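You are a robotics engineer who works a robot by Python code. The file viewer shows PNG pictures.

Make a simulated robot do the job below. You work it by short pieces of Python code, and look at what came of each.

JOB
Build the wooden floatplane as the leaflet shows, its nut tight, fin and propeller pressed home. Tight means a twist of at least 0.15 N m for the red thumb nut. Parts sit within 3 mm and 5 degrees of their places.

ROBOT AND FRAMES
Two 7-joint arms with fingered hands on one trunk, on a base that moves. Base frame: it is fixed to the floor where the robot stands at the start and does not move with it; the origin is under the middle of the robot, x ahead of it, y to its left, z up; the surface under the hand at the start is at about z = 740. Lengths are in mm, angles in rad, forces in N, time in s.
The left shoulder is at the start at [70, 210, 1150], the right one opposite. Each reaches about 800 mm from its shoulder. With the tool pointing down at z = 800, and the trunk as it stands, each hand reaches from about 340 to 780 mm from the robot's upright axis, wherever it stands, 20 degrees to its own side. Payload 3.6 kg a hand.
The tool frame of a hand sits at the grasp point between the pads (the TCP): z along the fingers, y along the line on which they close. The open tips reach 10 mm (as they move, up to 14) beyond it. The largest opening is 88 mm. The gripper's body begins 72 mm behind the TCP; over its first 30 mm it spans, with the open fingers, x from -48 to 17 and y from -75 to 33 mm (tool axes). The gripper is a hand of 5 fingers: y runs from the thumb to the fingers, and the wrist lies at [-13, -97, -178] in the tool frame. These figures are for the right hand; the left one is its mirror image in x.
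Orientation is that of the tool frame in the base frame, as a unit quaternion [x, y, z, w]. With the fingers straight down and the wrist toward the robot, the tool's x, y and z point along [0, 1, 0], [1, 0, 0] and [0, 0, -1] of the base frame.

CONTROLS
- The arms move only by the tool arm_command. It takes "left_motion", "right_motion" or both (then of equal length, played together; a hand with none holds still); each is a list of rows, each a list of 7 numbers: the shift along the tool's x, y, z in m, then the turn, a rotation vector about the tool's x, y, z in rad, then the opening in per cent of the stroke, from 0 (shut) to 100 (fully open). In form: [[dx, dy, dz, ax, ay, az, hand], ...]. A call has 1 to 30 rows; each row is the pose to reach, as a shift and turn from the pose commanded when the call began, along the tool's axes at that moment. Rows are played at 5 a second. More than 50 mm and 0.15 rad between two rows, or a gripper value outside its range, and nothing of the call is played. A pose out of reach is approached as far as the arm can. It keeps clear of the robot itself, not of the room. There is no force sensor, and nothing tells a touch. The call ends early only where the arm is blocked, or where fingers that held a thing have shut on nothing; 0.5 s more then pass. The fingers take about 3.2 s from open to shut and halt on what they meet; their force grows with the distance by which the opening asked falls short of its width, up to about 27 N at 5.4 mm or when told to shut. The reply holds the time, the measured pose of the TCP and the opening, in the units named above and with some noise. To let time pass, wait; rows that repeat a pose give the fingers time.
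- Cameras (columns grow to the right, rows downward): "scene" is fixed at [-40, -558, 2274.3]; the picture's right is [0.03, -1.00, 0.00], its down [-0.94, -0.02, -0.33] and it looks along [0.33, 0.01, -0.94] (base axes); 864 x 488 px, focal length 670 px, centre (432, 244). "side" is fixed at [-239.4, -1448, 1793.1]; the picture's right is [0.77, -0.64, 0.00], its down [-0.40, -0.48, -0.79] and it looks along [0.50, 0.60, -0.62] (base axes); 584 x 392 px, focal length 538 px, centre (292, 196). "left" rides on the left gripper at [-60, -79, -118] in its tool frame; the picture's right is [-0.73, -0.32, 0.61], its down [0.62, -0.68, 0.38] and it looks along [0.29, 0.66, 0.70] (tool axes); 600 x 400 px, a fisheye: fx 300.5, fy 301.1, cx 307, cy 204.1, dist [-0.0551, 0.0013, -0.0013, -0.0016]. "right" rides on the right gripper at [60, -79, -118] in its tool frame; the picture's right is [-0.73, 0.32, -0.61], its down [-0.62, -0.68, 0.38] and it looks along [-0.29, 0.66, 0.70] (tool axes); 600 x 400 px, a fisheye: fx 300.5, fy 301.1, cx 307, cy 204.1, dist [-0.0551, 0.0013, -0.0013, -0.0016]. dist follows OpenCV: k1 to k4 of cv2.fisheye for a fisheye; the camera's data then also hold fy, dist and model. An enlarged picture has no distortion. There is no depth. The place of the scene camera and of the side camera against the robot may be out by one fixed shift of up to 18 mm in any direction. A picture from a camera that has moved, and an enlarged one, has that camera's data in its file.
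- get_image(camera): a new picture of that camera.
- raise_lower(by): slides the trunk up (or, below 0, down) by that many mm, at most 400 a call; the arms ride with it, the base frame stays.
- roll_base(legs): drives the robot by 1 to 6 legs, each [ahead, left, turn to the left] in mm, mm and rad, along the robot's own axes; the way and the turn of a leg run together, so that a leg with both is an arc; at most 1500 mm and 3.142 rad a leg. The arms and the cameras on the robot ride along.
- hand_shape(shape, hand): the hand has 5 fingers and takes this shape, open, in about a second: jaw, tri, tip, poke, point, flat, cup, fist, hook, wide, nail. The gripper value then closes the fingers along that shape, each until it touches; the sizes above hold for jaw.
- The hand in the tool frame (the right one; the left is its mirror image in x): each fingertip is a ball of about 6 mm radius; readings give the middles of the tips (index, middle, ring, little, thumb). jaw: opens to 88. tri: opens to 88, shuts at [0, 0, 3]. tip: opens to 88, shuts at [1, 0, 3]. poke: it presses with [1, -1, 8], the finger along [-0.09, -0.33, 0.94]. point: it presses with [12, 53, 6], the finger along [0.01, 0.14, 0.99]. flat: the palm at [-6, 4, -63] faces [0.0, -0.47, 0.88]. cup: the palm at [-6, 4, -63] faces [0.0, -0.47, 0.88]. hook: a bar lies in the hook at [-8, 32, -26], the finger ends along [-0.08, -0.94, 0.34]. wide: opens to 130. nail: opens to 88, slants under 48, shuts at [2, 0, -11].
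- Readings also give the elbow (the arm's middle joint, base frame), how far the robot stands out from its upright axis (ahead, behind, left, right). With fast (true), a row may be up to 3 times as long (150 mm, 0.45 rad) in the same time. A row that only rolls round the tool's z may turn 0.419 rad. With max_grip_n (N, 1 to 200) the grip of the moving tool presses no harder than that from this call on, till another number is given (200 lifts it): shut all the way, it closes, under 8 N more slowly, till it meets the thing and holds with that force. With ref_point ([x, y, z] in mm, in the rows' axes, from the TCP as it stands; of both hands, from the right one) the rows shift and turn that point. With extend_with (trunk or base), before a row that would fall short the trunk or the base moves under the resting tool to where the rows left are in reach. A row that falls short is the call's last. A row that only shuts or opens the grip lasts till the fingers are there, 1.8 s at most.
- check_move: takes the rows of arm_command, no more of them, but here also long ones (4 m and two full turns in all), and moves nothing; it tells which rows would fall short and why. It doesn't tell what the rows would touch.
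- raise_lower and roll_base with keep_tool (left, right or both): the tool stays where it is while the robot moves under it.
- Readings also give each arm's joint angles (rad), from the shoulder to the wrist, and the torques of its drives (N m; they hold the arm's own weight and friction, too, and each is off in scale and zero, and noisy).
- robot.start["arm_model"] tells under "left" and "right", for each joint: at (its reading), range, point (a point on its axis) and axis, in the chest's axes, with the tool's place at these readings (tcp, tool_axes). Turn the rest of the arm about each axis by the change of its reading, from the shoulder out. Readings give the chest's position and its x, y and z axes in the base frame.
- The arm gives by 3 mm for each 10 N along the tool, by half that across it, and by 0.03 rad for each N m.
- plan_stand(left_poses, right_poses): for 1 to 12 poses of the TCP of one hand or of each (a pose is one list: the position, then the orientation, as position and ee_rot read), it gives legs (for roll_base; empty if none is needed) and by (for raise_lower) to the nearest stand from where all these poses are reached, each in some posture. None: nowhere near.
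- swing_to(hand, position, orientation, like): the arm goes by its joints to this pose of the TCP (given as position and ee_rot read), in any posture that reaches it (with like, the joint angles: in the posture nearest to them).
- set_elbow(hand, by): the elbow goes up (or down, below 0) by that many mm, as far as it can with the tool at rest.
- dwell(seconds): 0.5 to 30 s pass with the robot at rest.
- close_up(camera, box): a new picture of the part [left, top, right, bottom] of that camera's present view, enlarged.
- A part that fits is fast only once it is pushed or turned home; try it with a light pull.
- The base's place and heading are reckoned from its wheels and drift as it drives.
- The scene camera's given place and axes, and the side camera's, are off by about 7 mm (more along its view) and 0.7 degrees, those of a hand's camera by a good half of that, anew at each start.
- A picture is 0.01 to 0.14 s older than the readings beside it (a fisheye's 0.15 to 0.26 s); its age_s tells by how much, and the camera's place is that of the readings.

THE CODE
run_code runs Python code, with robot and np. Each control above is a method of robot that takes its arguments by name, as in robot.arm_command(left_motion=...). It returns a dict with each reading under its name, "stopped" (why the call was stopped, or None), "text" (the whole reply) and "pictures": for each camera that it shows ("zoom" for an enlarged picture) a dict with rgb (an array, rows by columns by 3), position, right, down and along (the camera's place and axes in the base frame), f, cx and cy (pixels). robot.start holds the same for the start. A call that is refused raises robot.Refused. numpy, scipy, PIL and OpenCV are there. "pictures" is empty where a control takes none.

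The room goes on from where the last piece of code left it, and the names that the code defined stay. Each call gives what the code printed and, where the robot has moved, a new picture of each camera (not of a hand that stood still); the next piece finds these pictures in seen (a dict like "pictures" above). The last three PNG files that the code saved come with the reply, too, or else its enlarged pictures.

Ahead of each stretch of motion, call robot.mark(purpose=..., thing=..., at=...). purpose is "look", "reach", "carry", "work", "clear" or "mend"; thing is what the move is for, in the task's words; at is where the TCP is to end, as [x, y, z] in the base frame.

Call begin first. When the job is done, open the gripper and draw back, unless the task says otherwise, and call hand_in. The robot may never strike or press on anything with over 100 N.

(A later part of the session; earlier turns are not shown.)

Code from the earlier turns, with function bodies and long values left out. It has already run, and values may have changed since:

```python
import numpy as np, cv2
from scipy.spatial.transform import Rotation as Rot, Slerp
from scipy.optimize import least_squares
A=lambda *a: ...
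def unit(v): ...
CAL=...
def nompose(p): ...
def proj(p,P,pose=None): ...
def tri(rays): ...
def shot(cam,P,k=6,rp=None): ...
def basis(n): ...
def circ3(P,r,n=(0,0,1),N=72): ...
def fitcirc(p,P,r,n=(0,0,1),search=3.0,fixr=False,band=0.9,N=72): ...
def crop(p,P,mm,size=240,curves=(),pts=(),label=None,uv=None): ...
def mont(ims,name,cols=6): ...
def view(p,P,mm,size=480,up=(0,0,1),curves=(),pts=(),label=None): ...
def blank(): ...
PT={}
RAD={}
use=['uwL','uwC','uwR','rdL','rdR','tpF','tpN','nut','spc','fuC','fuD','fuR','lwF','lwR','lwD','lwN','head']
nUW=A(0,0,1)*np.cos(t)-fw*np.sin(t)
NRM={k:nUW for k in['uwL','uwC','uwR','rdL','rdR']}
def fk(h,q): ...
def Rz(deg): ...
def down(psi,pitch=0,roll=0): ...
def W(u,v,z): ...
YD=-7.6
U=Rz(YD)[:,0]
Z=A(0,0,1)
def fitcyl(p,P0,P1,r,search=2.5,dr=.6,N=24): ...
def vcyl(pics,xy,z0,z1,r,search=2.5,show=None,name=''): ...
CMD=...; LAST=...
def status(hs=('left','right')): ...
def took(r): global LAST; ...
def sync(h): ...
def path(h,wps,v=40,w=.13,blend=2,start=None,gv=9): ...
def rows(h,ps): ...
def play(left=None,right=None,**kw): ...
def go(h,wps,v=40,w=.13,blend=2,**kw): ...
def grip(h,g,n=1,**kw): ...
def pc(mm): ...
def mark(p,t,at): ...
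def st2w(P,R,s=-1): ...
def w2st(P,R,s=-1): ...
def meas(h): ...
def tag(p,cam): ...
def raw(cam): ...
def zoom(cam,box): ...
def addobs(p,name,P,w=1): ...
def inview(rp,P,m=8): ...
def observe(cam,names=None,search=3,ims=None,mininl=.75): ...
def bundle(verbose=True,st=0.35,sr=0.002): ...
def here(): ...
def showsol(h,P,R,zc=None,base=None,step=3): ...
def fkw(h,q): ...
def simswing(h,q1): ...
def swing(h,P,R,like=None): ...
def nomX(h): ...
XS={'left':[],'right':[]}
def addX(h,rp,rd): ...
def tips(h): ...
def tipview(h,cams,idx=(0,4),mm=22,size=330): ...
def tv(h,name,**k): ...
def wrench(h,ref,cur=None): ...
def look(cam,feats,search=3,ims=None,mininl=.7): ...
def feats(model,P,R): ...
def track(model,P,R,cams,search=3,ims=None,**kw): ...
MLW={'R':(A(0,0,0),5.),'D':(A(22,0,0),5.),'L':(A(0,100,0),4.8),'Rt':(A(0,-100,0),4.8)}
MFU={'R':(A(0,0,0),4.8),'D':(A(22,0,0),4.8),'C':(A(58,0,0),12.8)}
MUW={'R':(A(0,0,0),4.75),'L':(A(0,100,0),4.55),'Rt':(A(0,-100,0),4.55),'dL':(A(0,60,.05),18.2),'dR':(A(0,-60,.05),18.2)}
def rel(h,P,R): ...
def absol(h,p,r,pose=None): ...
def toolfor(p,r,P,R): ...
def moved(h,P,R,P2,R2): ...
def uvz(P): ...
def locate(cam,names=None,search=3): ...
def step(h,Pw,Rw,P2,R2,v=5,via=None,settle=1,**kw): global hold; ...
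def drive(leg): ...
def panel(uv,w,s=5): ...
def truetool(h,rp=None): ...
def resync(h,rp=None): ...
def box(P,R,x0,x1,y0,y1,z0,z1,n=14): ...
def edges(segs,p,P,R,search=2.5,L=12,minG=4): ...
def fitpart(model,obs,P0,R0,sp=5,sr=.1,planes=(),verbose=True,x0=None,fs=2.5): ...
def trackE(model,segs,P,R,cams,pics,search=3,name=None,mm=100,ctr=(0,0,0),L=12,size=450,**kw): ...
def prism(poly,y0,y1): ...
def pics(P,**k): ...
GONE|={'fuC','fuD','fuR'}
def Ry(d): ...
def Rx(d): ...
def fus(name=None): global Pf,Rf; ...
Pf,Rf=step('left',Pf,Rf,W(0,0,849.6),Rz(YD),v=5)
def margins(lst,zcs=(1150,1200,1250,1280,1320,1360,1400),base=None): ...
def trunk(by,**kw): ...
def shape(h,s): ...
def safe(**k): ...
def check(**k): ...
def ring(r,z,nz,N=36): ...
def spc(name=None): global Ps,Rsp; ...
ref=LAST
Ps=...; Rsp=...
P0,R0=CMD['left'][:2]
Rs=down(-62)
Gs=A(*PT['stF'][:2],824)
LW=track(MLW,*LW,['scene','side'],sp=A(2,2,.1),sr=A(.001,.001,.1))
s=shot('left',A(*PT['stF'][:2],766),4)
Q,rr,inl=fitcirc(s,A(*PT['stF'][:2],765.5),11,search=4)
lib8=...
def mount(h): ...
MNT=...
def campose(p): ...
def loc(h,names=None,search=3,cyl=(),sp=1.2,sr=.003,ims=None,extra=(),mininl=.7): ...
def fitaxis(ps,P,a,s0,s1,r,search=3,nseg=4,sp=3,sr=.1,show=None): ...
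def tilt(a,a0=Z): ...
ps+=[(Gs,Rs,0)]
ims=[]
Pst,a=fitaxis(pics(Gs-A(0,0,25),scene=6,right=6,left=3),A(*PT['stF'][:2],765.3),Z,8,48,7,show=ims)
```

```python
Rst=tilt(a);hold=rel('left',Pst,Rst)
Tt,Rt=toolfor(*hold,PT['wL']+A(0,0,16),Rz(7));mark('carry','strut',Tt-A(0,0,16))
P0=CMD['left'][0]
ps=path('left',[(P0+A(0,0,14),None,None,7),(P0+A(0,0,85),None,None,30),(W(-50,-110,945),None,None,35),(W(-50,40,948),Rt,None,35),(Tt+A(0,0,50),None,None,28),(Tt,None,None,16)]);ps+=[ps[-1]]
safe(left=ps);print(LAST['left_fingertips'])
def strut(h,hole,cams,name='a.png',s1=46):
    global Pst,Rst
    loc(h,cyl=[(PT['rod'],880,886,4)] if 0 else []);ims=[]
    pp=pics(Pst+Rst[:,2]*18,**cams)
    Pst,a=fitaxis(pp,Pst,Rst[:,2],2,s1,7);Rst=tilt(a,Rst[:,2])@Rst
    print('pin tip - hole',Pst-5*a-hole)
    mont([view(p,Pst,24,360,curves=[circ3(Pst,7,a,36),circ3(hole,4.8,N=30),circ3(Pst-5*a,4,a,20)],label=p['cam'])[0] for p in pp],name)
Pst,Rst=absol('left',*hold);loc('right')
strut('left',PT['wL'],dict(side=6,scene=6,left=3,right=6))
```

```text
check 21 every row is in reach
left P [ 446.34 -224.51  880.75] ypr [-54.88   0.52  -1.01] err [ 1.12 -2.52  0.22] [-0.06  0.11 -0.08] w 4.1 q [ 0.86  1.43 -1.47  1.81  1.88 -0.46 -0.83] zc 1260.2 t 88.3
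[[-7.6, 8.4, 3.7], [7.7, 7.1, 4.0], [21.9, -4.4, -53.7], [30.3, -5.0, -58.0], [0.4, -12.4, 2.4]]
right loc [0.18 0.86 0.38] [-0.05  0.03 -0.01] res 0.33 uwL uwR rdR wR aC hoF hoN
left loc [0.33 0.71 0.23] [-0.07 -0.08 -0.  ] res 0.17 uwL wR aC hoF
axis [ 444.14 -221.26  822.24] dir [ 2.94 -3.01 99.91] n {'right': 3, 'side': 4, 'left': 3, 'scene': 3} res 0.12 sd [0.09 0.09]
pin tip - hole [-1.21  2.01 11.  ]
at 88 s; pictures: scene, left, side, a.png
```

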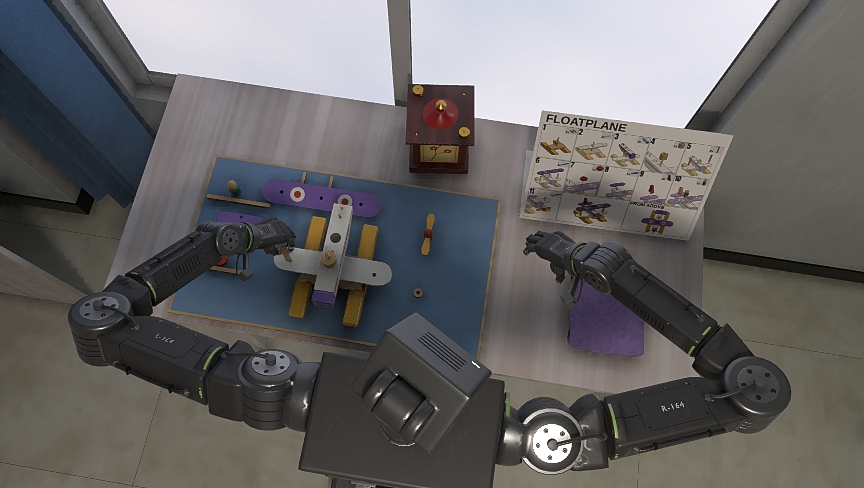

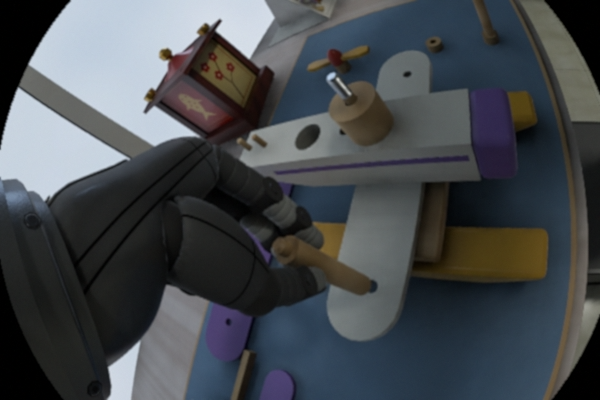

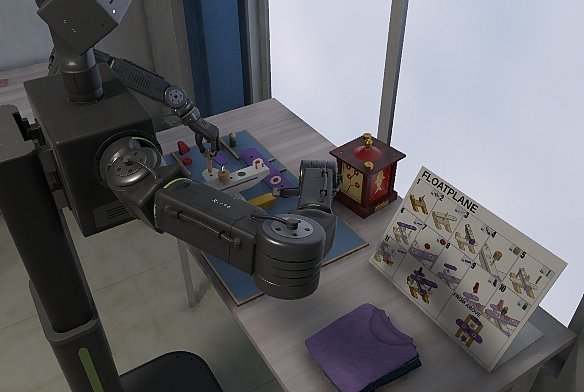

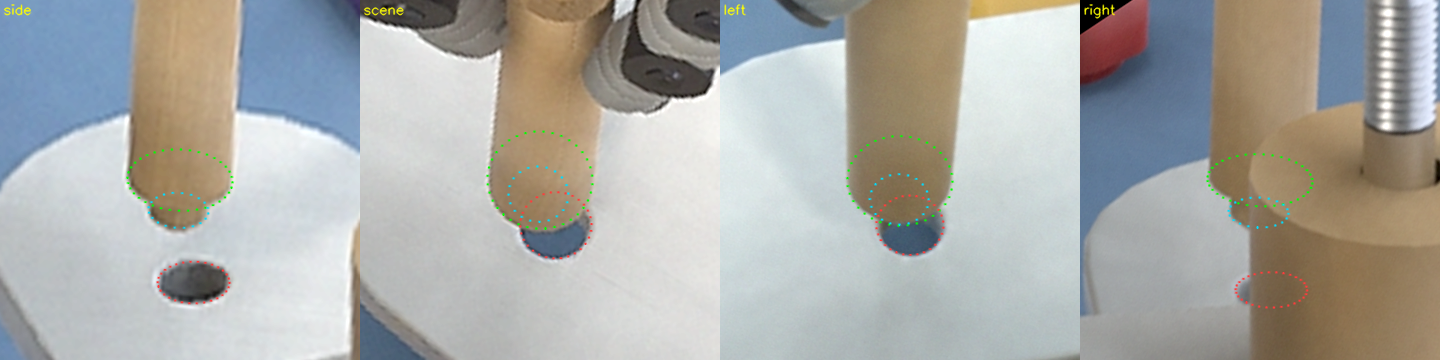

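```python
H=PT['wL']+A(-.1,0,0)
Pst,Rst=step('left',Pst,Rst,H+A(0,0,8.5),tilt(Z,Rst[:,2])@Rst,v=4)
strut('left',H,dict(side=6,scene=6,left=3));ref=LAST
if np.linalg.norm((Pst-5*Rst[:,2]-H)[:2])<1.1:
    Pst,Rst=step('left',Pst,Rst,H+A(0,0,-.8)+.3*(Pst-H)*A(1,1,0),tilt(Z,Rst[:,2])@Rst,v=2.5,via=(0,0,8));wrench('left',ref)
    strut('left',H,dict(side=6,scene=6,left=3))
```

```text
left P [ 445.15 -224.    871.65] ypr [-54.87   2.8   -0.65] err [ 0.36 -2.63 -1.6 ] [ 0.08  0.27 -0.06] w 4.1 q [ 0.82  1.43 -1.46  1.79  1.99 -0.41 -0.95] zc 1260.2 t 89.4
left loc [-0.36 -0.7   0.03] [ 0.21  0.28 -0.02] res 0.13 uwL wR aC hoF hoN
axis [ 444.23 -223.33  814.74] dir [ 0.77 -1.5  99.99] n {'side': 4, 'left': 4, 'scene': 2} res 0.11 sd [0.07 0.09]
pin tip - hole [-0.92 -0.13  3.5 ]
left P [ 446.55 -223.71  865.75] ypr [-54.87   3.63  -0.67] err [ 1.94 -2.66  1.79] [ 0.04 -0.03 -0.03] w 4.1 q [ 0.78  1.41 -1.45  1.76  2.06 -0.39 -1.04] zc 1260.2 t 91.2
dtau [-0.16 -0.52 -0.39  0.05 -0.07 -0.19 -0.02] F on hand [0.42 0.31 0.99]
left loc [ 0.1  -1.05  0.64] [ 0.08 -0.19  0.04] res 0.16 uwL wR aC hoF
axis [ 445.   -223.76  805.44] dir [  0.68  -0.42 100.  ] n {'side': 4, 'left': 3, 'scene': 4} res 0.3 sd [0.09 0.11]
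pin tip - hole [-0.15 -0.62 -5.8 ]
at 91 s; pictures: scene, left, side, a.png
```

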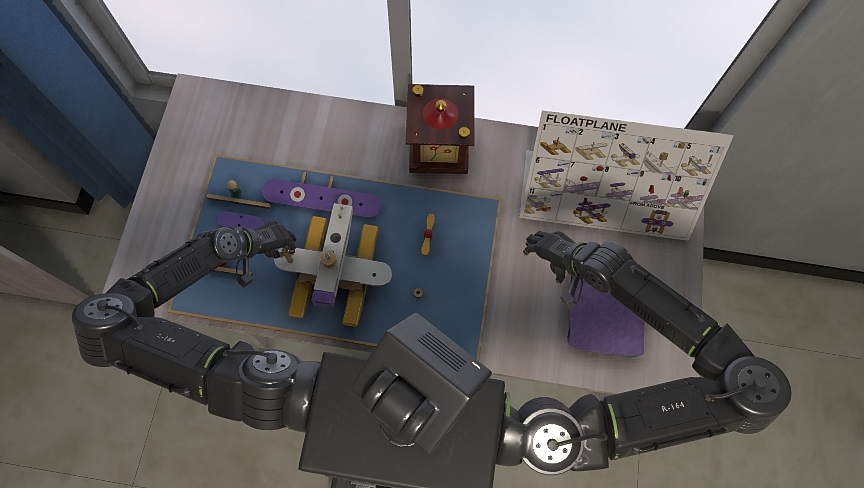

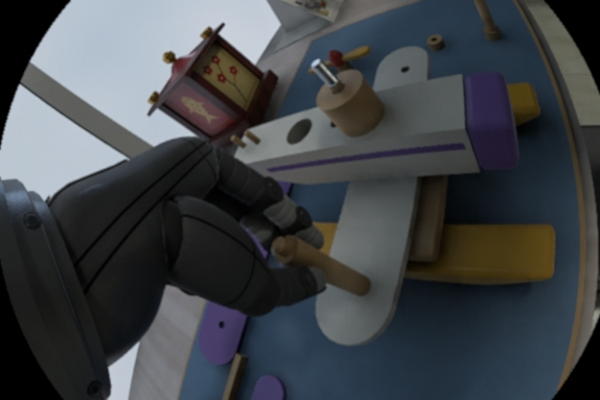

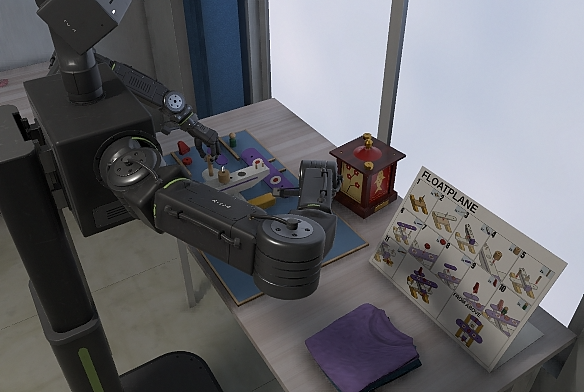

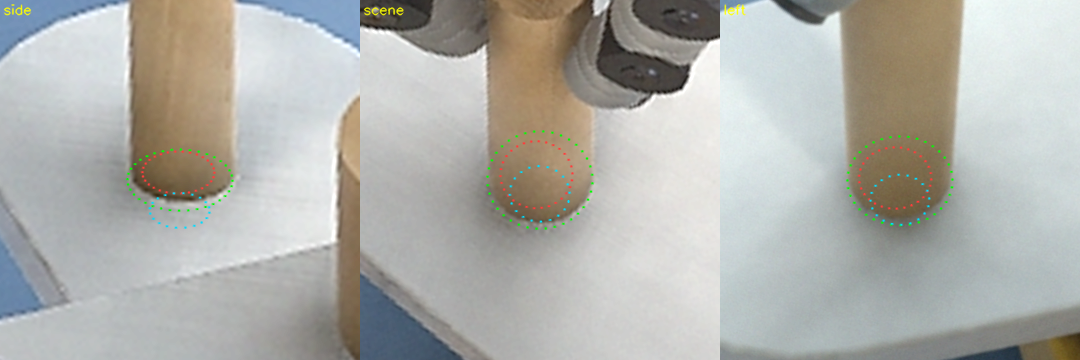

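```python
P0,R0=CMD['left'][:2];P1=P0-A(0,0,1.2);Rs=down(-70);Gs=A(*PT['stN'][:2],824)
play(left=[(P1,R0,0),(P1,R0,0)])
mark('clear','strut',P0+A(0,0,40));grip('left',pc(32))
mark('reach','second strut',Gs)
ps=path('left',[(P0+A(0,0,35),None,None,14),(P0+A(0,0,65)-12*U,None,None,25),(W(-70,-20,935),Rs,None,38),(A(Gs[0]+8,Gs[1]+25,905),Rs,pc(34),38),(Gs+A(0,0,42),Rs,pc(34),20)]);ps+=[ps[-1]]
safe(left=ps);GONE.add('wL')
loc('right');loc('left',cyl=[(PT['stN'],790,830,7)],mininl=.6)
Pst,a=fitaxis(pics(Gs-A(0,0,20),right=6,left=3.5),A(*PT['stN'][:2],765.3),Z,12,66,7)
SL,aL=fitaxis(pics(PT['wL']+A(0,0,35),right=6,side=6,scene=6),PT['wL'],Z,6,68,7);blank()
```

```text
left P [ 446.55 -223.71  865.35] ypr [-54.87   3.63  -0.67] err [ 1.84 -1.61  1.95] [-0.04  0.17 -0.07] w 4.1 q [ 0.78  1.41 -1.45  1.76  2.06 -0.39 -1.04] zc 1260.2 t 91.6
left P [ 446.35 -223.61  861.85] ypr [-54.87   3.63  -0.67] err [ 1.64 -1.51 -1.55] [-0.04  0.17 -0.07] w 31.7 q [ 0.78  1.41 -1.45  1.76  2.06 -0.38 -1.04] zc 1260.2 t 93.3
check 18 every row is in reach
left P [ 309.51 -515.02  867.05] ypr [-69.88   0.21  -0.15] err [-0.46 -1.39  1.05] [-0.25  0.07  0.12] w 33.5 q [ 0.73  0.83 -1.52  2.24  0.49 -0.87  0.46] zc 1260.5 t 97.9
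right loc [-0.18 -0.83  0.07] [ 0.02 -0.01 -0.  ] res 0.33 uwL uwR rdR wR aC hoF hoN
left loc [-0.45 -0.06 -0.16] [-0.01  0.02 -0.  ] res 0.01 hoN cyl
axis [ 309.88 -513.45  765.3 ] dir [ -0.17  -0.18 100.  ] n {'right': 4, 'left': 4} res 0.03 sd [0.14 0.11]
axis [ 445.84 -223.13  806.24] dir [-1.52 -0.98 99.98] n {'right': 4, 'scene': 4} res 0.09 sd [0.16 0.13]
at 98 s; pictures: scene, left, side, z.png
```

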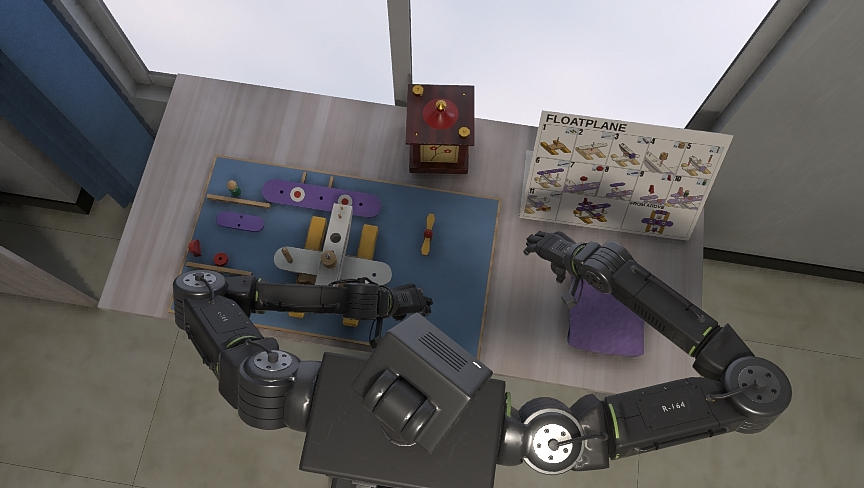

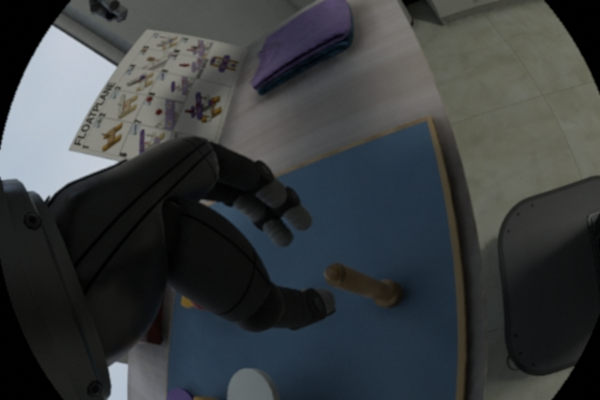

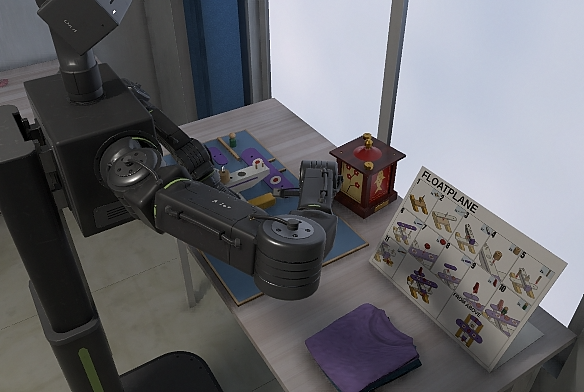

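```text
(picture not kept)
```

```python
look('scene',{'wR':(PT['wR'],4.8,Z)});look('right',{'wR':(PT['wR'],4.8,Z)})
Gs=Gs-Rs@A(0,.7,0)
ps=path('left',[(Gs+A(0,0,32),Rs,None,8),(Gs,Rs,pc(26),12)]);ps+=[(Gs,Rs,0)]
play(left=ps,max_grip_n=5);print(LAST['left_fingertips']);assert LAST['left_width']>2
loc('left',mininl=.6)
Pst,a=fitaxis(pics(Gs-A(0,0,25),right=6,left=3),A(*PT['stN'][:2],766),Z,8,44,7)
Rst=tilt(a);hold=rel('left',Pst,Rst);H=PT['wR'].copy()
Tt,Rt=toolfor(*hold,H+A(0,0,16),Rz(0));mark('carry','second strut',Tt-A(0,0,16))
P0=CMD['left'][0]
ps=path('left',[(P0+A(0,0,14),None,None,7),(P0+A(4,4,75),None,None,28),(Tt+A(-10,-10,22),Rt,None,30),(Tt,None,None,12)]);ps+=[ps[-1]]
safe(left=ps)
Pst,Rst=absol('left',*hold);loc('right',['uwL','uwR','rdR','wR','hoF','hoN'])
strut('left',H,dict(scene=6,left=3,right=6))
```

```text
scene wR[ 0.06 -0.02  0.  ]
right wR[ 0.01 -0.36  0.  ]
left P [ 311.31 -514.82  824.95] ypr [-69.88   0.21  -0.15] err [ 1.58 -1.85  0.95] [-0.25  0.07  0.12] w 5.5 q [ 0.66  0.8  -1.54  2.12  0.43 -0.78  0.43] zc 1260.5 t 101.1
[[-6.6, 9.9, 3.5], [7.7, 6.9, 3.2], [20.9, -6.6, -50.1], [29.5, -7.0, -54.9], [-0.4, -10.4, 3.0]]
left loc [0.56 0.14 0.22] [ 0.   -0.01  0.  ] res 0.0 hoN
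axis [ 310.27 -513.32  766.  ] dir [-0.57 -3.9  99.92] n {'right': 3, 'left': 4} res 0.04 sd [0.15 0.13]
check 14 every row is in reach
left P [ 418.89 -418.43  879.15] ypr [-70.09   2.23  -1.21] err [ 1.4  -0.05 -1.31] [-0.28  0.06 -0.11] w 5.9 q [ 0.97  1.07 -1.56  2.    1.2  -0.55 -0.16] zc 1260.4 t 104.1
right loc [-0.2   0.7  -0.21] [-0.04 -0.08 -0.02] res 0.38 uwL uwR rdR wR hoF hoN
left loc [-0.64 -0.06  1.25] [-0.   -0.02 -0.02] res 0.01 uwR hoF hoN
axis [ 415.5  -420.1   822.31] dir [ 0.99 -0.5  99.99] n {'right': 4, 'left': 4, 'scene': 4} res 0.42 sd [0.16 0.14]
pin tip - hole [-1.68  1.07 11.  ]
at 104 s; pictures: scene, left, side, a.png
```

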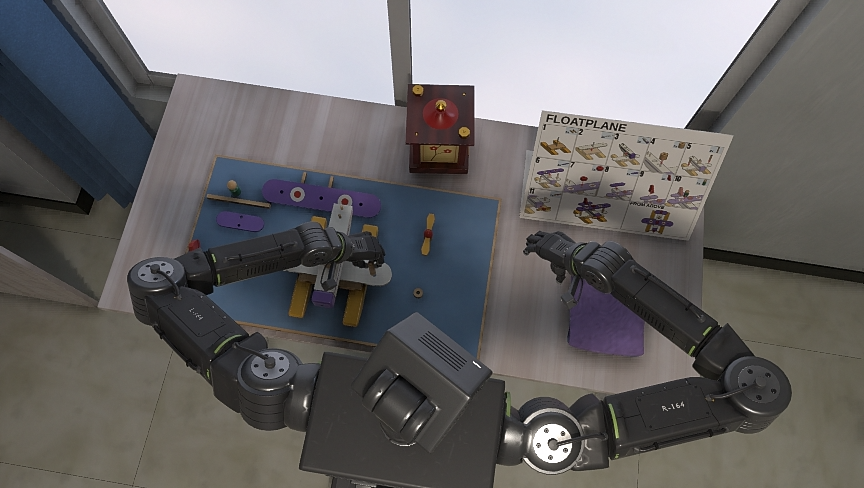

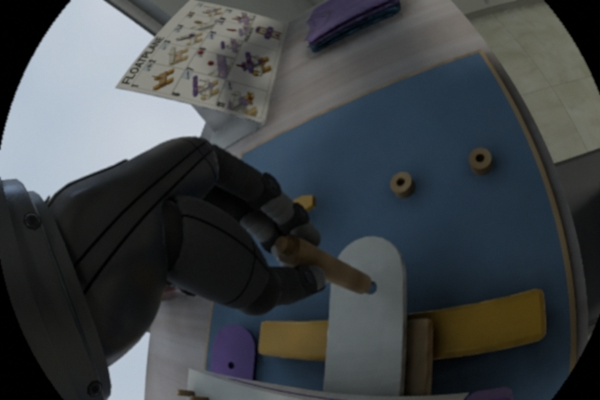

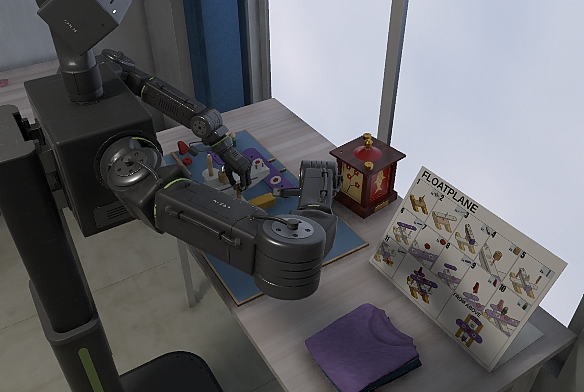

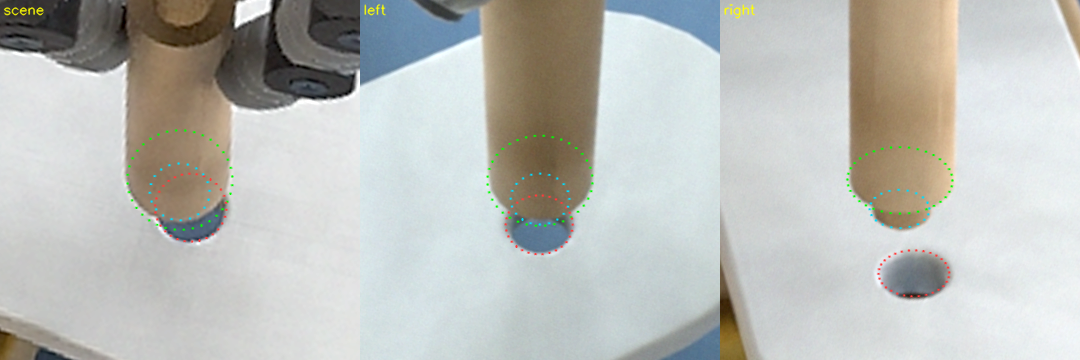

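```python
Pst=Pst+A(.35,0,.3)
Pst,Rst=step('left',Pst,Rst,H+A(0,0,8.5),tilt(Z,unit(Rst[:,2]+Z))@Rst,v=4)
loc('right',['uwL','uwR','rdR','wR'])
o=[look(c,{k:(PT[k],11,Z) for k in('hoF','hoN')}) for c in('scene','right')]
if 'hoF' in o[0] and 'hoF' in o[1]:
    P,e=tri([x['hoF'][:2] for x in o]);print(P,e,PT['hoF']);PT['hoF']=P;PT['hoN'][2]=P[2]
strut('left',H,dict(scene=6,left=3,right=6));ref=LAST
if np.linalg.norm((Pst-5*Rst[:,2]-H)[:2])<1.1:
    Pst,Rst=step('left',Pst,Rst,H+A(0,0,-1.3)+.3*(Pst-H)*A(1,1,0),tilt(Z,Rst[:,2])@Rst,v=2.5,via=(0,0,8.5));wrench('left',ref)
    strut('left',H,dict(scene=6,left=3,right=6))
```

```text
left P [ 419.18 -419.33  872.05] ypr [-70.11   2.02  -1.06] err [ 1.35  0.01 -1.86] [ 0.12  0.29 -0.11] w 5.9 q [ 0.95  1.06 -1.57  1.98  1.19 -0.54 -0.17] zc 1260.4 t 105.2
right loc [-0.27  0.36 -0.12] [ 0.01  0.04 -0.05] res 0.05 uwL uwR rdR
scene hoF[-0.08  0.07  0.  ]
right hoF[-0.22  0.54  0.  ] hoN[-0.16  0.45  0.  ]
[ 388.93 -524.09  766.  ] [0.07 0.07] [ 389.28 -524.16  765.3 ]
left loc [ 0.21  1.02 -0.53] [ 0.03 -0.01  0.11] res 0.02 uwR hoF hoN
axis [ 417.36 -420.42  814.81] dir [ 0.86 -0.94 99.99] n {'right': 4, 'left': 3, 'scene': 3} res 0.47 sd [0.13 0.12]
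pin tip - hole [0.18 0.76 3.5 ]
left P [ 418.78 -420.73  863.55] ypr [-70.09   2.67  -0.71] err [ 1.39 -2.46 -0.01] [ 0.14  0.24 -0.19] w 5.9 q [ 0.93  1.05 -1.57  1.96  1.18 -0.51 -0.17] zc 1260.5 t 106.9
dtau [-2.1   0.28 -1.43 -0.59 -0.09 -0.41 -0.04] F on hand [0.23 0.28 4.52]
left loc [-0.51 -0.23  0.85] [-0.05 -0.02  0.05] res 0.04 uwR hoF hoN
axis [ 416.78 -421.03  805.01] dir [ -0.4   -0.05 100.  ] n {'right': 4, 'left': 4, 'scene': 4} res 0.46 sd [0.14 0.13]
pin tip - hole [-0.34  0.12 -6.3 ]
at 107 s; pictures: scene, left, side, a.png
```

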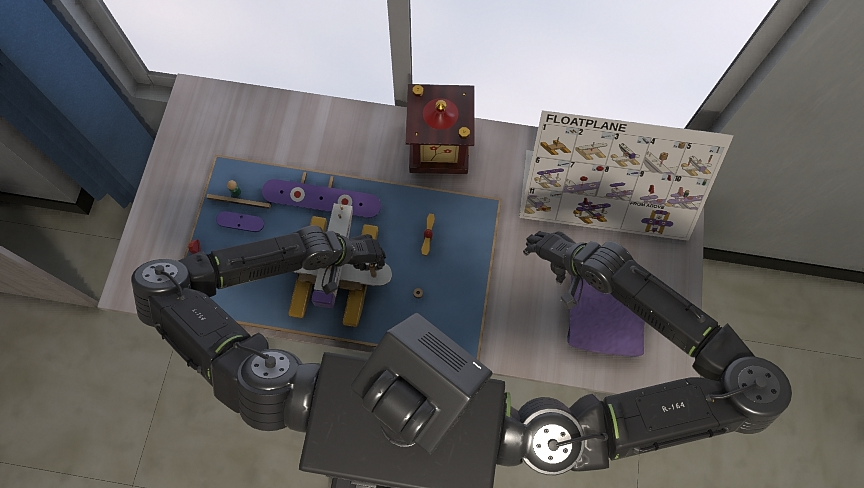

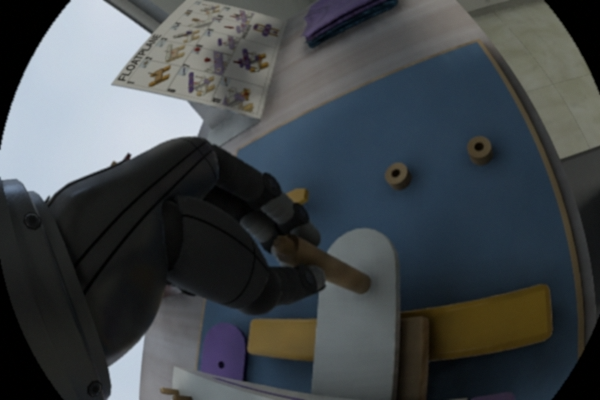

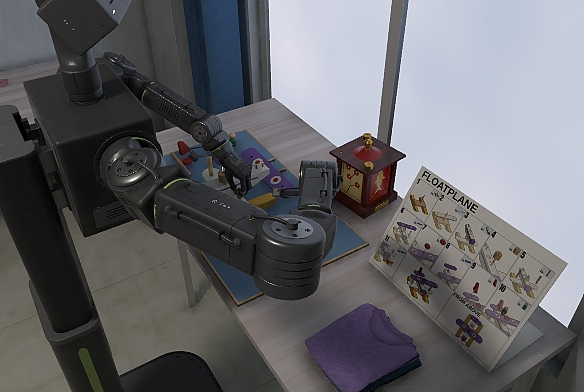

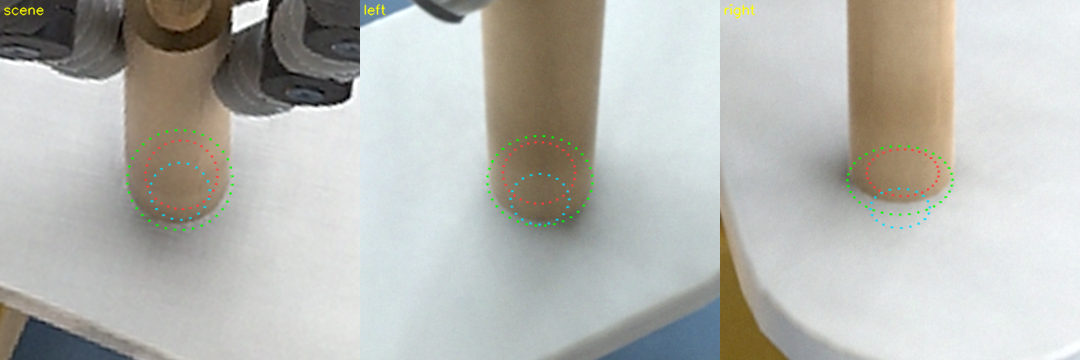

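```python
P0,R0=CMD['left'][:2]
mark('clear','second strut',P0+A(0,0,60));grip('left',pc(32))
def handspheres(h,P,R,g=70):
    s=1 if h=='right' else -1;Wr=A(-13*s,-97,-178);ax=A(0,.6,.8)
    L=[(Wr,48),(Wr+ax*45,38),(Wr+ax*75,36),(A(-14*s,-20,-88),33),(A(-14*s,8,-72),26),(MNT[h][0]-MNT[h][1][:,2]*8,16),(A(0,-42,-60),15),(A(0,-g/2-6,-20),10)]
    return [(P+R@c,r) for c,r in L]
sp_=handspheres('left',*CMD['left'][:2],32);C=sp_[2][0]
mont([view(p,C,130,600,curves=[circ3(c,r,campose(p)[0]-c,50) for c,r in sp_])[0] for p in pics(C,side=4,scene=3)],'a.png')
```

```text
left P [ 418.58 -419.93  861.05] ypr [-70.22   2.65  -0.81] err [ 1.7  -1.42 -3.36] [ 0.17  0.37 -0.37] w 30.3 q [ 0.93  1.05 -1.57  1.96  1.18 -0.5  -0.17] zc 1260.4 t 108.6
at 109 s; pictures: scene, left, side, a.png
```

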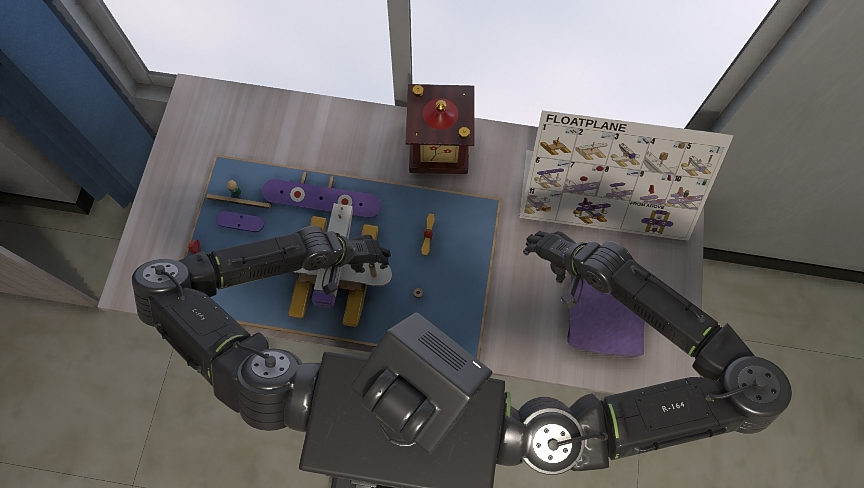

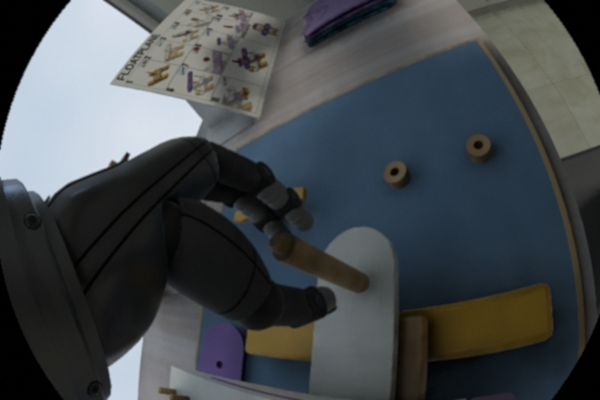

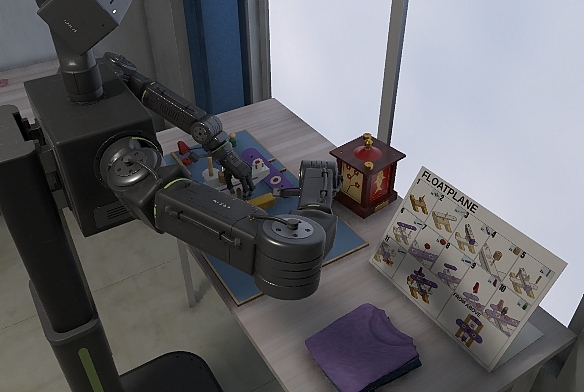

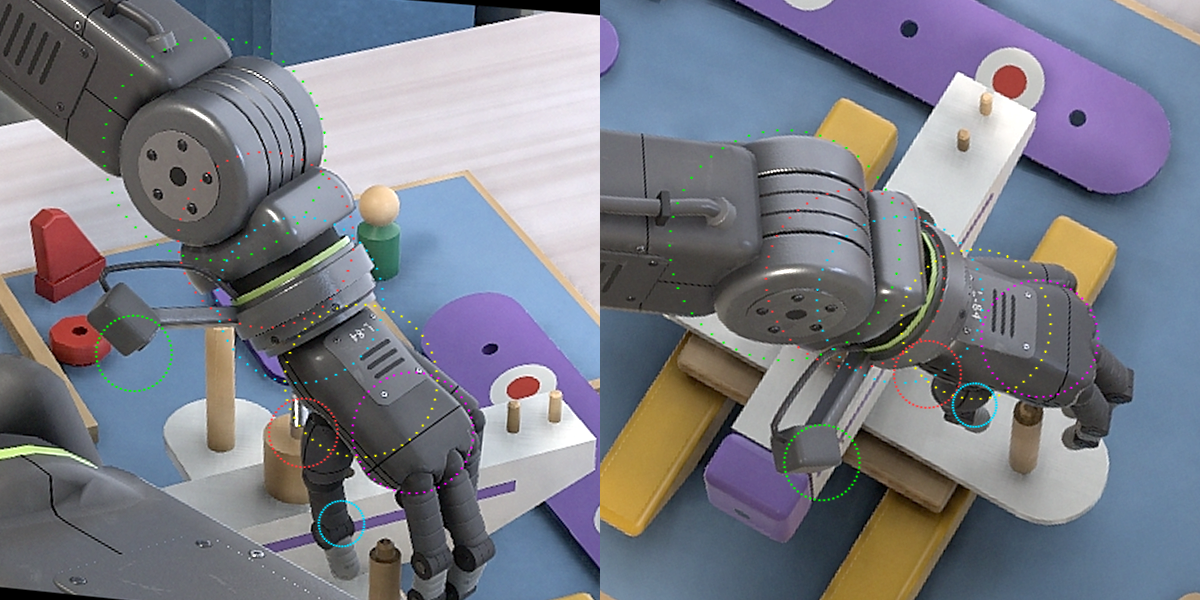

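```python
print(uvz(PT['uwC']));GONE.add('wR')
Rg=down(YD,12.5);Gu=W(183.9,72.7,769.6)
mark('reach','upper wing',Gu)
ps=path('left',[(P0+A(0,0,35),None,None,14),(P0+A(0,0,75),None,None,25),(W(150,50,935),down(-15,8),pc(68),38),(Gu+A(0,0,90)+6*U,Rg,pc(68),30),(Gu+A(0,0,24),Rg,pc(68),20)]);ps+=[ps[-1]]
safe(left=ps);loc('right',['uwL','uwR','rdR','rdL','hoF','hoN']);loc('left',search=4);print(LAST['left_fingertips'])
def armclear(h,dz=0):
    p,R,Ps=fkw(h,A(LAST[h+'_joint angles']));off=CMD[h][0]-p+A(0,0,dz);Wr=Ps[5]+off;E=Ps[4]+off
    obs={'strutL':np.linspace(W(0,100,806),W(0,100,885),20),'strutR':np.linspace(W(0,-100,806),W(0,-100,885),20),'rod':np.linspace(W(0,0,850),W(0,0,902),10),'pins':A([W(110,0,865),W(132,0,865)])}
    sp_=handspheres(h,CMD[h][0]+A(0,0,dz),CMD[h][1])+[(c,46) for c in np.linspace(Wr,E,10)]
    print({k:round(min(np.linalg.norm(o-c,axis=1).min()-r for c,r in sp_)-5,1) for k,o in obs.items()})
armclear('left',-24)
T=CMD['left'][0]+A(LAST['left_fingertips'])@CMD['left'][1].T;print(uvz(T[[0,1,4]]))
mont([view(p,T[i],20,280,curves=[circ3(t,6,campose(p)[0]-t,30) for t in T[[0,1,4]]],label=p['cam'])[0] for i in(0,4) for p in pics(T[i],left=4,right=6,side=6)],'a.png',3)
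```

```text
[183.85  72.77 770.01]
check 21 every row is in reach
left P [ 625.29 -277.82  790.65] ypr [-8.07 12.45 -0.03] err [ 2.27 -2.66 -2.95] [-0.03  0.05 -0.48] w 69.4 q [ 0.66  0.81 -1.16  1.25  0.24 -0.42  1.07] zc 1258.8 t 113.0
right loc [ 0.24  0.16 -0.35] [ 0.02 -0.   -0.  ] res 0.05 uwR rdR hoF hoN
left loc [ 1.21 -2.22 -0.65] [ 0.06  0.01 -0.39] res 0.03 uwL uwC head
[[-6.1, 40.0, 2.9], [6.9, 40.0, 3.3], [20.9, -5.2, -46.9], [29.5, -7.6, -51.1], [0.9, -41.1, 2.4]]
{'strutL': np.float64(6.6), 'strutR': np.float64(114.4), 'rod': np.float64(48.2), 'pins': np.float64(10.8)}
[[225.03  64.28 798.76]
 [225.2   77.28 798.38]
 [145.79  71.84 781.73]]
at 113 s; pictures: scene, left, side, a.png
```

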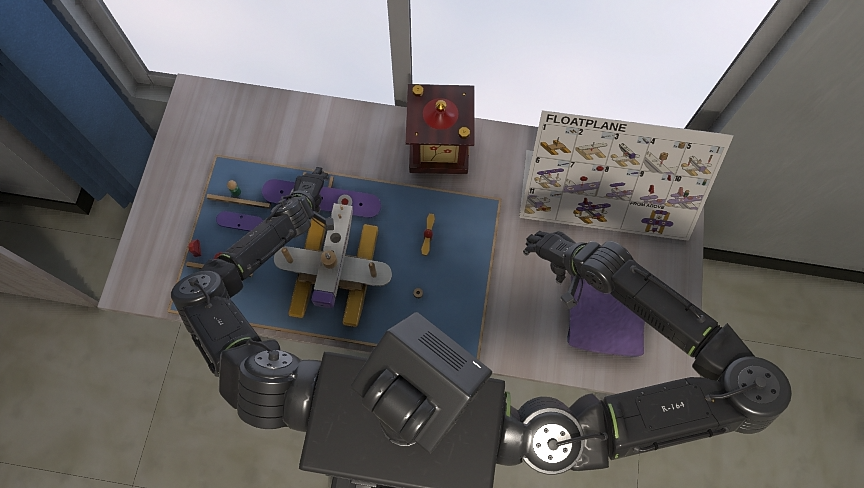

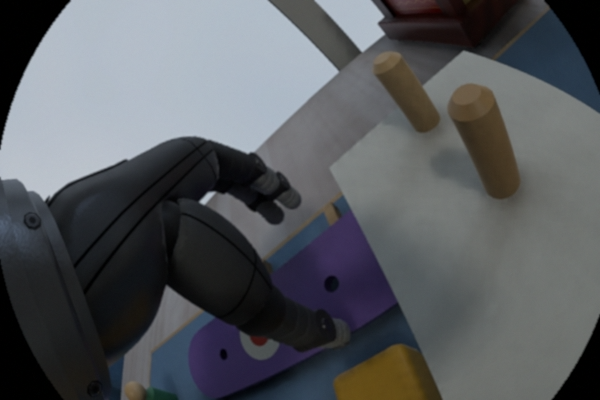

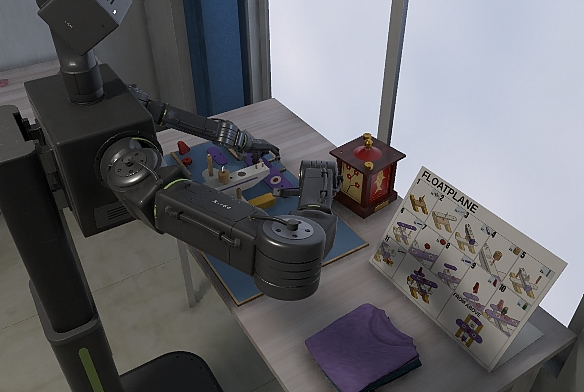

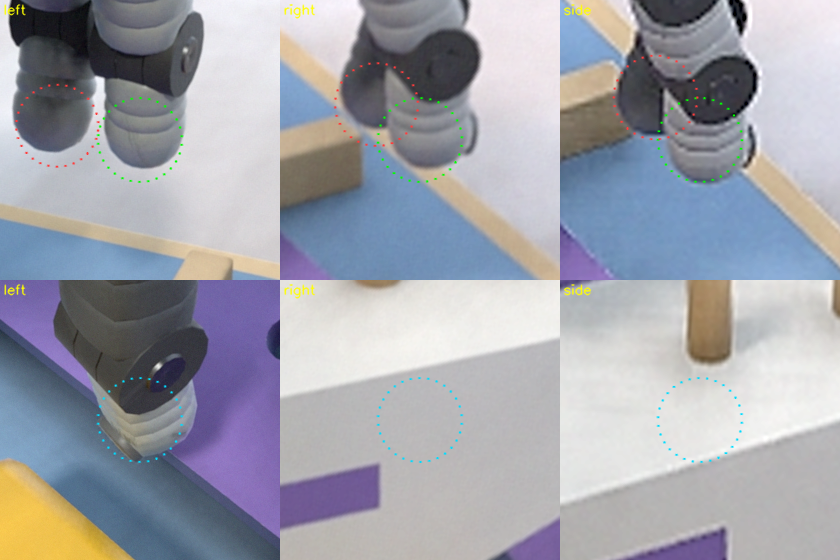

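```python
C=W(10,100,900)
mont([view(p,C,70,450,curves=[circ3(W(0,100,885+23),4,N=16),circ3(W(0,100,879+23),7,N=24),circ3(W(0,100,879),7,N=24)],label=p['cam'])[0] for p in pics(C,right=4,side=6,scene=6)],'a.png',3)
p,R,Ps_=fkw('left',A(LAST['left_joint angles']));As=fk('left',A(LAST['left_joint angles']))[3];off=CMD['left'][0]-p
print(uvz(Ps_[5]+off),As[4],As[5],As[6])
for q in(W(0,100,885+23),W(0,100,879+23)):
    d=Rz(here()[2]).T@(q-Ps_[5]-off);print('along forearm',d@As[4],'along hinge',d@As[5],'across',d@np.cross(As[4],As[5]))
```

```text
[ 51.93  84.17 945.21] [-0.82  0.37  0.44] [-0.57 -0.48 -0.67] [-0.76  0.01  0.65]
along forearm 32.04944139525226 along hinge 46.8386992254762 across -33.33600148495755
along forearm 29.411576966516115 along hinge 50.844700614809085 across -36.94063294571792
at 113 s; pictures: a.png
```

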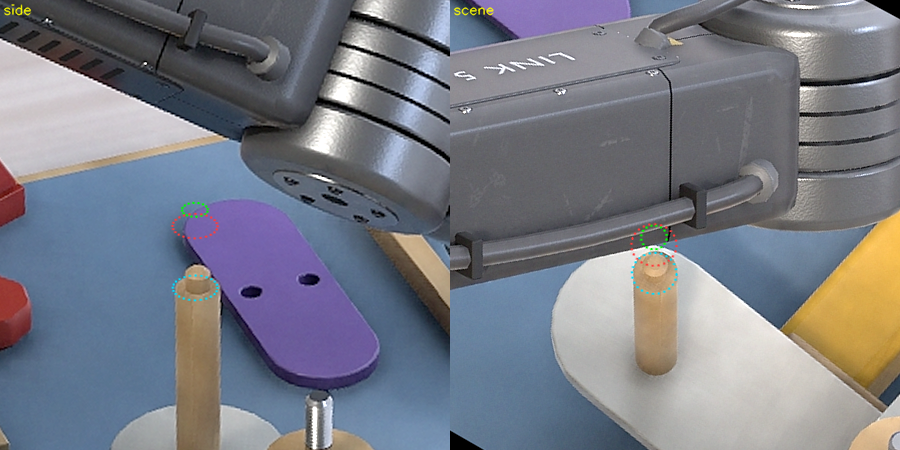

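```python
ref=LAST;Gu=W(184.6,72.7,769.0)
ps=path('left',[(Gu,Rg,None,7)]);play(left=ps+[ps[-1]]);wrench('left',ref);c0=CMD['left'][0].copy();loc('left',['uwL','uwC','rdL','head']);print(uvz(CMD['left'][0]),LAST['left_fingertips'])
T=CMD['left'][0]+A(LAST['left_fingertips'])@CMD['left'][1].T;print(uvz(T[[0,1,4]]))
mont([view(p,T[i],20,280,curves=[circ3(t,6,campose(p)[0]-t,30) for t in T[[0,1,4]]],label=p['cam'])[0] for i,k in((0,dict(left=4,right=6,side=6)),(4,dict(left=4))) for p in pics(T[i],**k)],'a.png',4)
```

```text
left P [ 624.9  -276.62  770.35] ypr [-7.55 12.07 -0.36] err [ 1.18 -1.37  1.35] [-0.29  0.48 -0.03] w 64.9 q [ 0.64  0.76 -1.15  1.14  0.22 -0.37  1.07] zc 1258.8 t 114.9
dtau [-2.97 -1.32 -2.19 -1.29  0.09 -0.5  -0.14] F on hand [-4.11  0.57 10.04]
left loc [ 0.12 -0.    0.14] [ 0.01 -0.   -0.  ] res 0.0 uwL
[184.72  72.71 769.14] [[-6.1, 40.0, 2.9], [6.9, 40.0, 3.3], [20.9, -5.2, -46.9], [29.5, -7.6, -51.1], [0.2, -41.0, 2.3]]
[[224.4   66.61 774.97]
 [224.48  79.61 774.58]
 [145.19  72.92 758.02]]
at 115 s; pictures: scene, left, side, a.png
```

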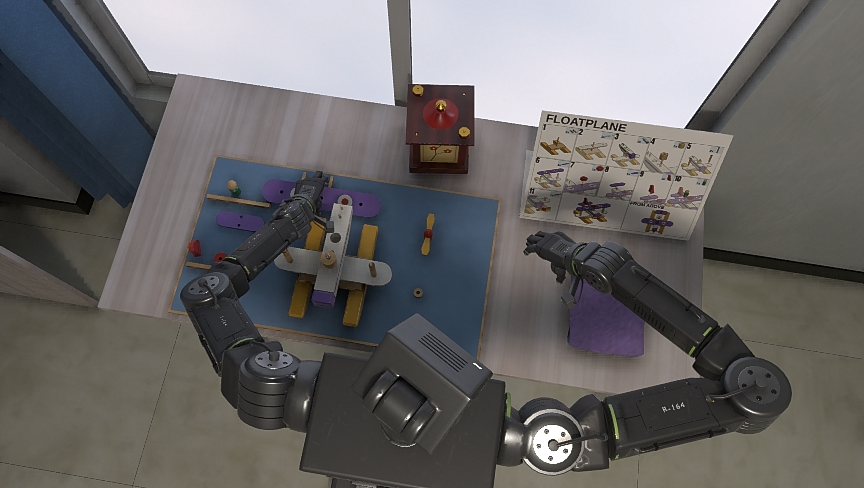

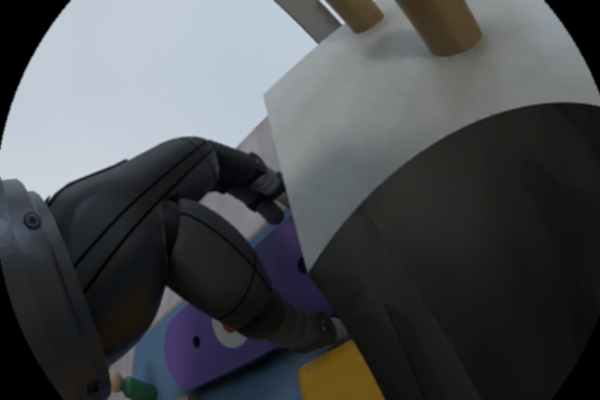

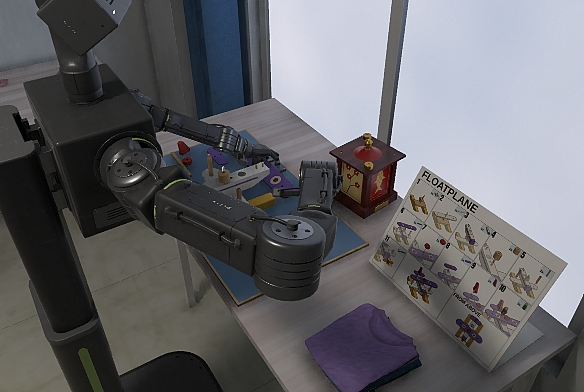

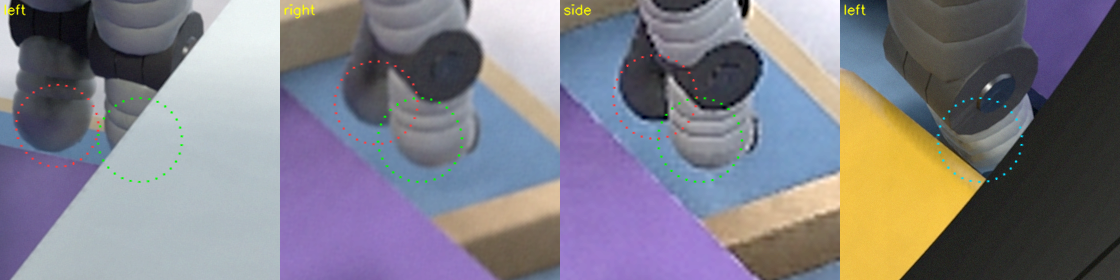

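```python
C=campose(raw('left'))[0];print(uvz(C))
mont([view(p,C,45,400,label=p['cam'])[0] for p in pics(C,right=6,side=6,scene=6)],'a.png',3)
look('side',feats(MFU,Pf,Rf));look('scene',feats(MFU,Pf,Rf));look('side',{k:(PT[k],RAD[k],nUW) for k in('rdR','uwR')})
```

```text
[ 85.77  13.14 861.68]
side D[ 0.21 -0.17  0.  ] C[ 0.08 -0.1   0.  ]
scene C[-0.02  0.01 -0.  ]
side rdR[-0.06 -0.1  -0.01] uwR[0.07 0.04 0.02]
at 115 s; pictures: a.png
```

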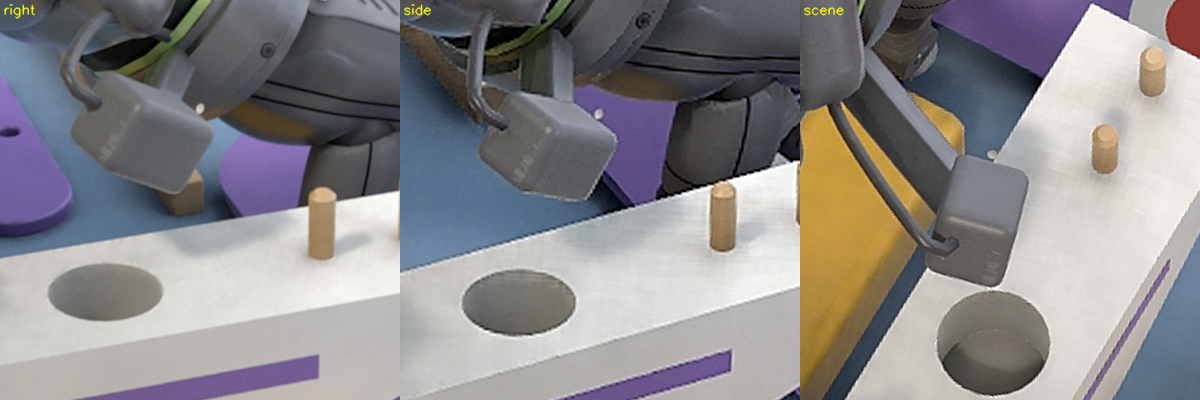

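```python
P0,R0=CMD['left'][:2];P1=P0+A(0,0,.6)
play(left=[(P1,R0,pc(64)),(P1,R0,0)],max_grip_n=14);wrench('left',ref);print(LAST['left_fingertips'])
GONE|={'uwL','uwC','uwR','rdL','rdR'}
Pu=PT['uwC'].copy();Ru=Rz(YD)@Ry(-18.2)
SUW=[((x,y0,0),(x,y1,0),[(0,0,1)]) for x in(29,) for y0,y1 in[(-120,-20),(20,120)]]+[((-29,y0,-8),(-29,y1,-8),[(-1,0,0)]) for y0,y1 in[(-120,-20),(20,120)]]
SUW+=[(a+A(0,y,0),b+A(0,y,0),[(0,0,1)]) for y in(-60,60) for a,b,n in ring(18.1,0,1,24)]
def uw(name=None,cams=('side','scene','right'),search=3,**k):
    global Pu,Ru
    pp=pics(Pu,**(k or dict(side=4.5,scene=5,right=3)))
    Pu,Ru=trackE(MUW,SUW,Pu,Ru,cams,pp,search=search,name=name,mm=150,size=450)
    print('uw',uvz(Pu),'L',uvz(Pu+Ru@A(0,100,-8)),'R',uvz(Pu+Ru@A(0,-100,-8)),'C',uvz(Pu+Ru@A(0,0,-8)),'in hand',rel('left',Pu,Ru)[0])
uw('a.png')
T=CMD['left'][0]+A(LAST['left_fingertips'])@CMD['left'][1].T;print((T[[0,1,4]]-Pu)@Ru)
```

```text
left P [ 623.2  -275.31  769.45] ypr [-7.55 11.91 -0.37] err [-0.63 -0.06 -0.3 ] [-0.29  0.64 -0.02] w 52.1 q [ 0.64  0.76 -1.16  1.14  0.22 -0.37  1.07] zc 1259.4 t 116.9
dtau [-1.06 -1.12 -1.59 -1.29 -0.04 -0.29 -0.18] F on hand [-6.74  0.7   9.59]
[[-6.5, 27.2, 3.4], [7.3, 27.5, 1.9], [20.2, -6.4, -51.2], [30.0, -7.3, -56.5], [-0.3, -37.8, 3.1]]
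side Rt[-2.81  0.73 -0.95]
scene L[-2.98  0.5  -0.99] Rt[-3.05  0.38 -1.01]
right Rt[-2.78  0.35 -0.92]
part P [ 618.95 -275.13  771.59] yaw,pitch,roll [ -7.38 -15.27   1.6 ] holes 0.82 edges 75/176 sd [0.06 0.08 0.09] [0.05 0.21 0.03]
uw [179.86  72.19 771.59] L [180.85 172.38 766.56] R [183.08 -27.54 761.19] C [181.97  72.42 763.87] in hand [-0.52 -4.34 -2.85]
[[ 31.18  -6.32  -7.59]
 [ 31.6    7.52  -6.5 ]
 [-33.71   0.22  -4.33]]
at 117 s; pictures: scene, left, side, a.png
```

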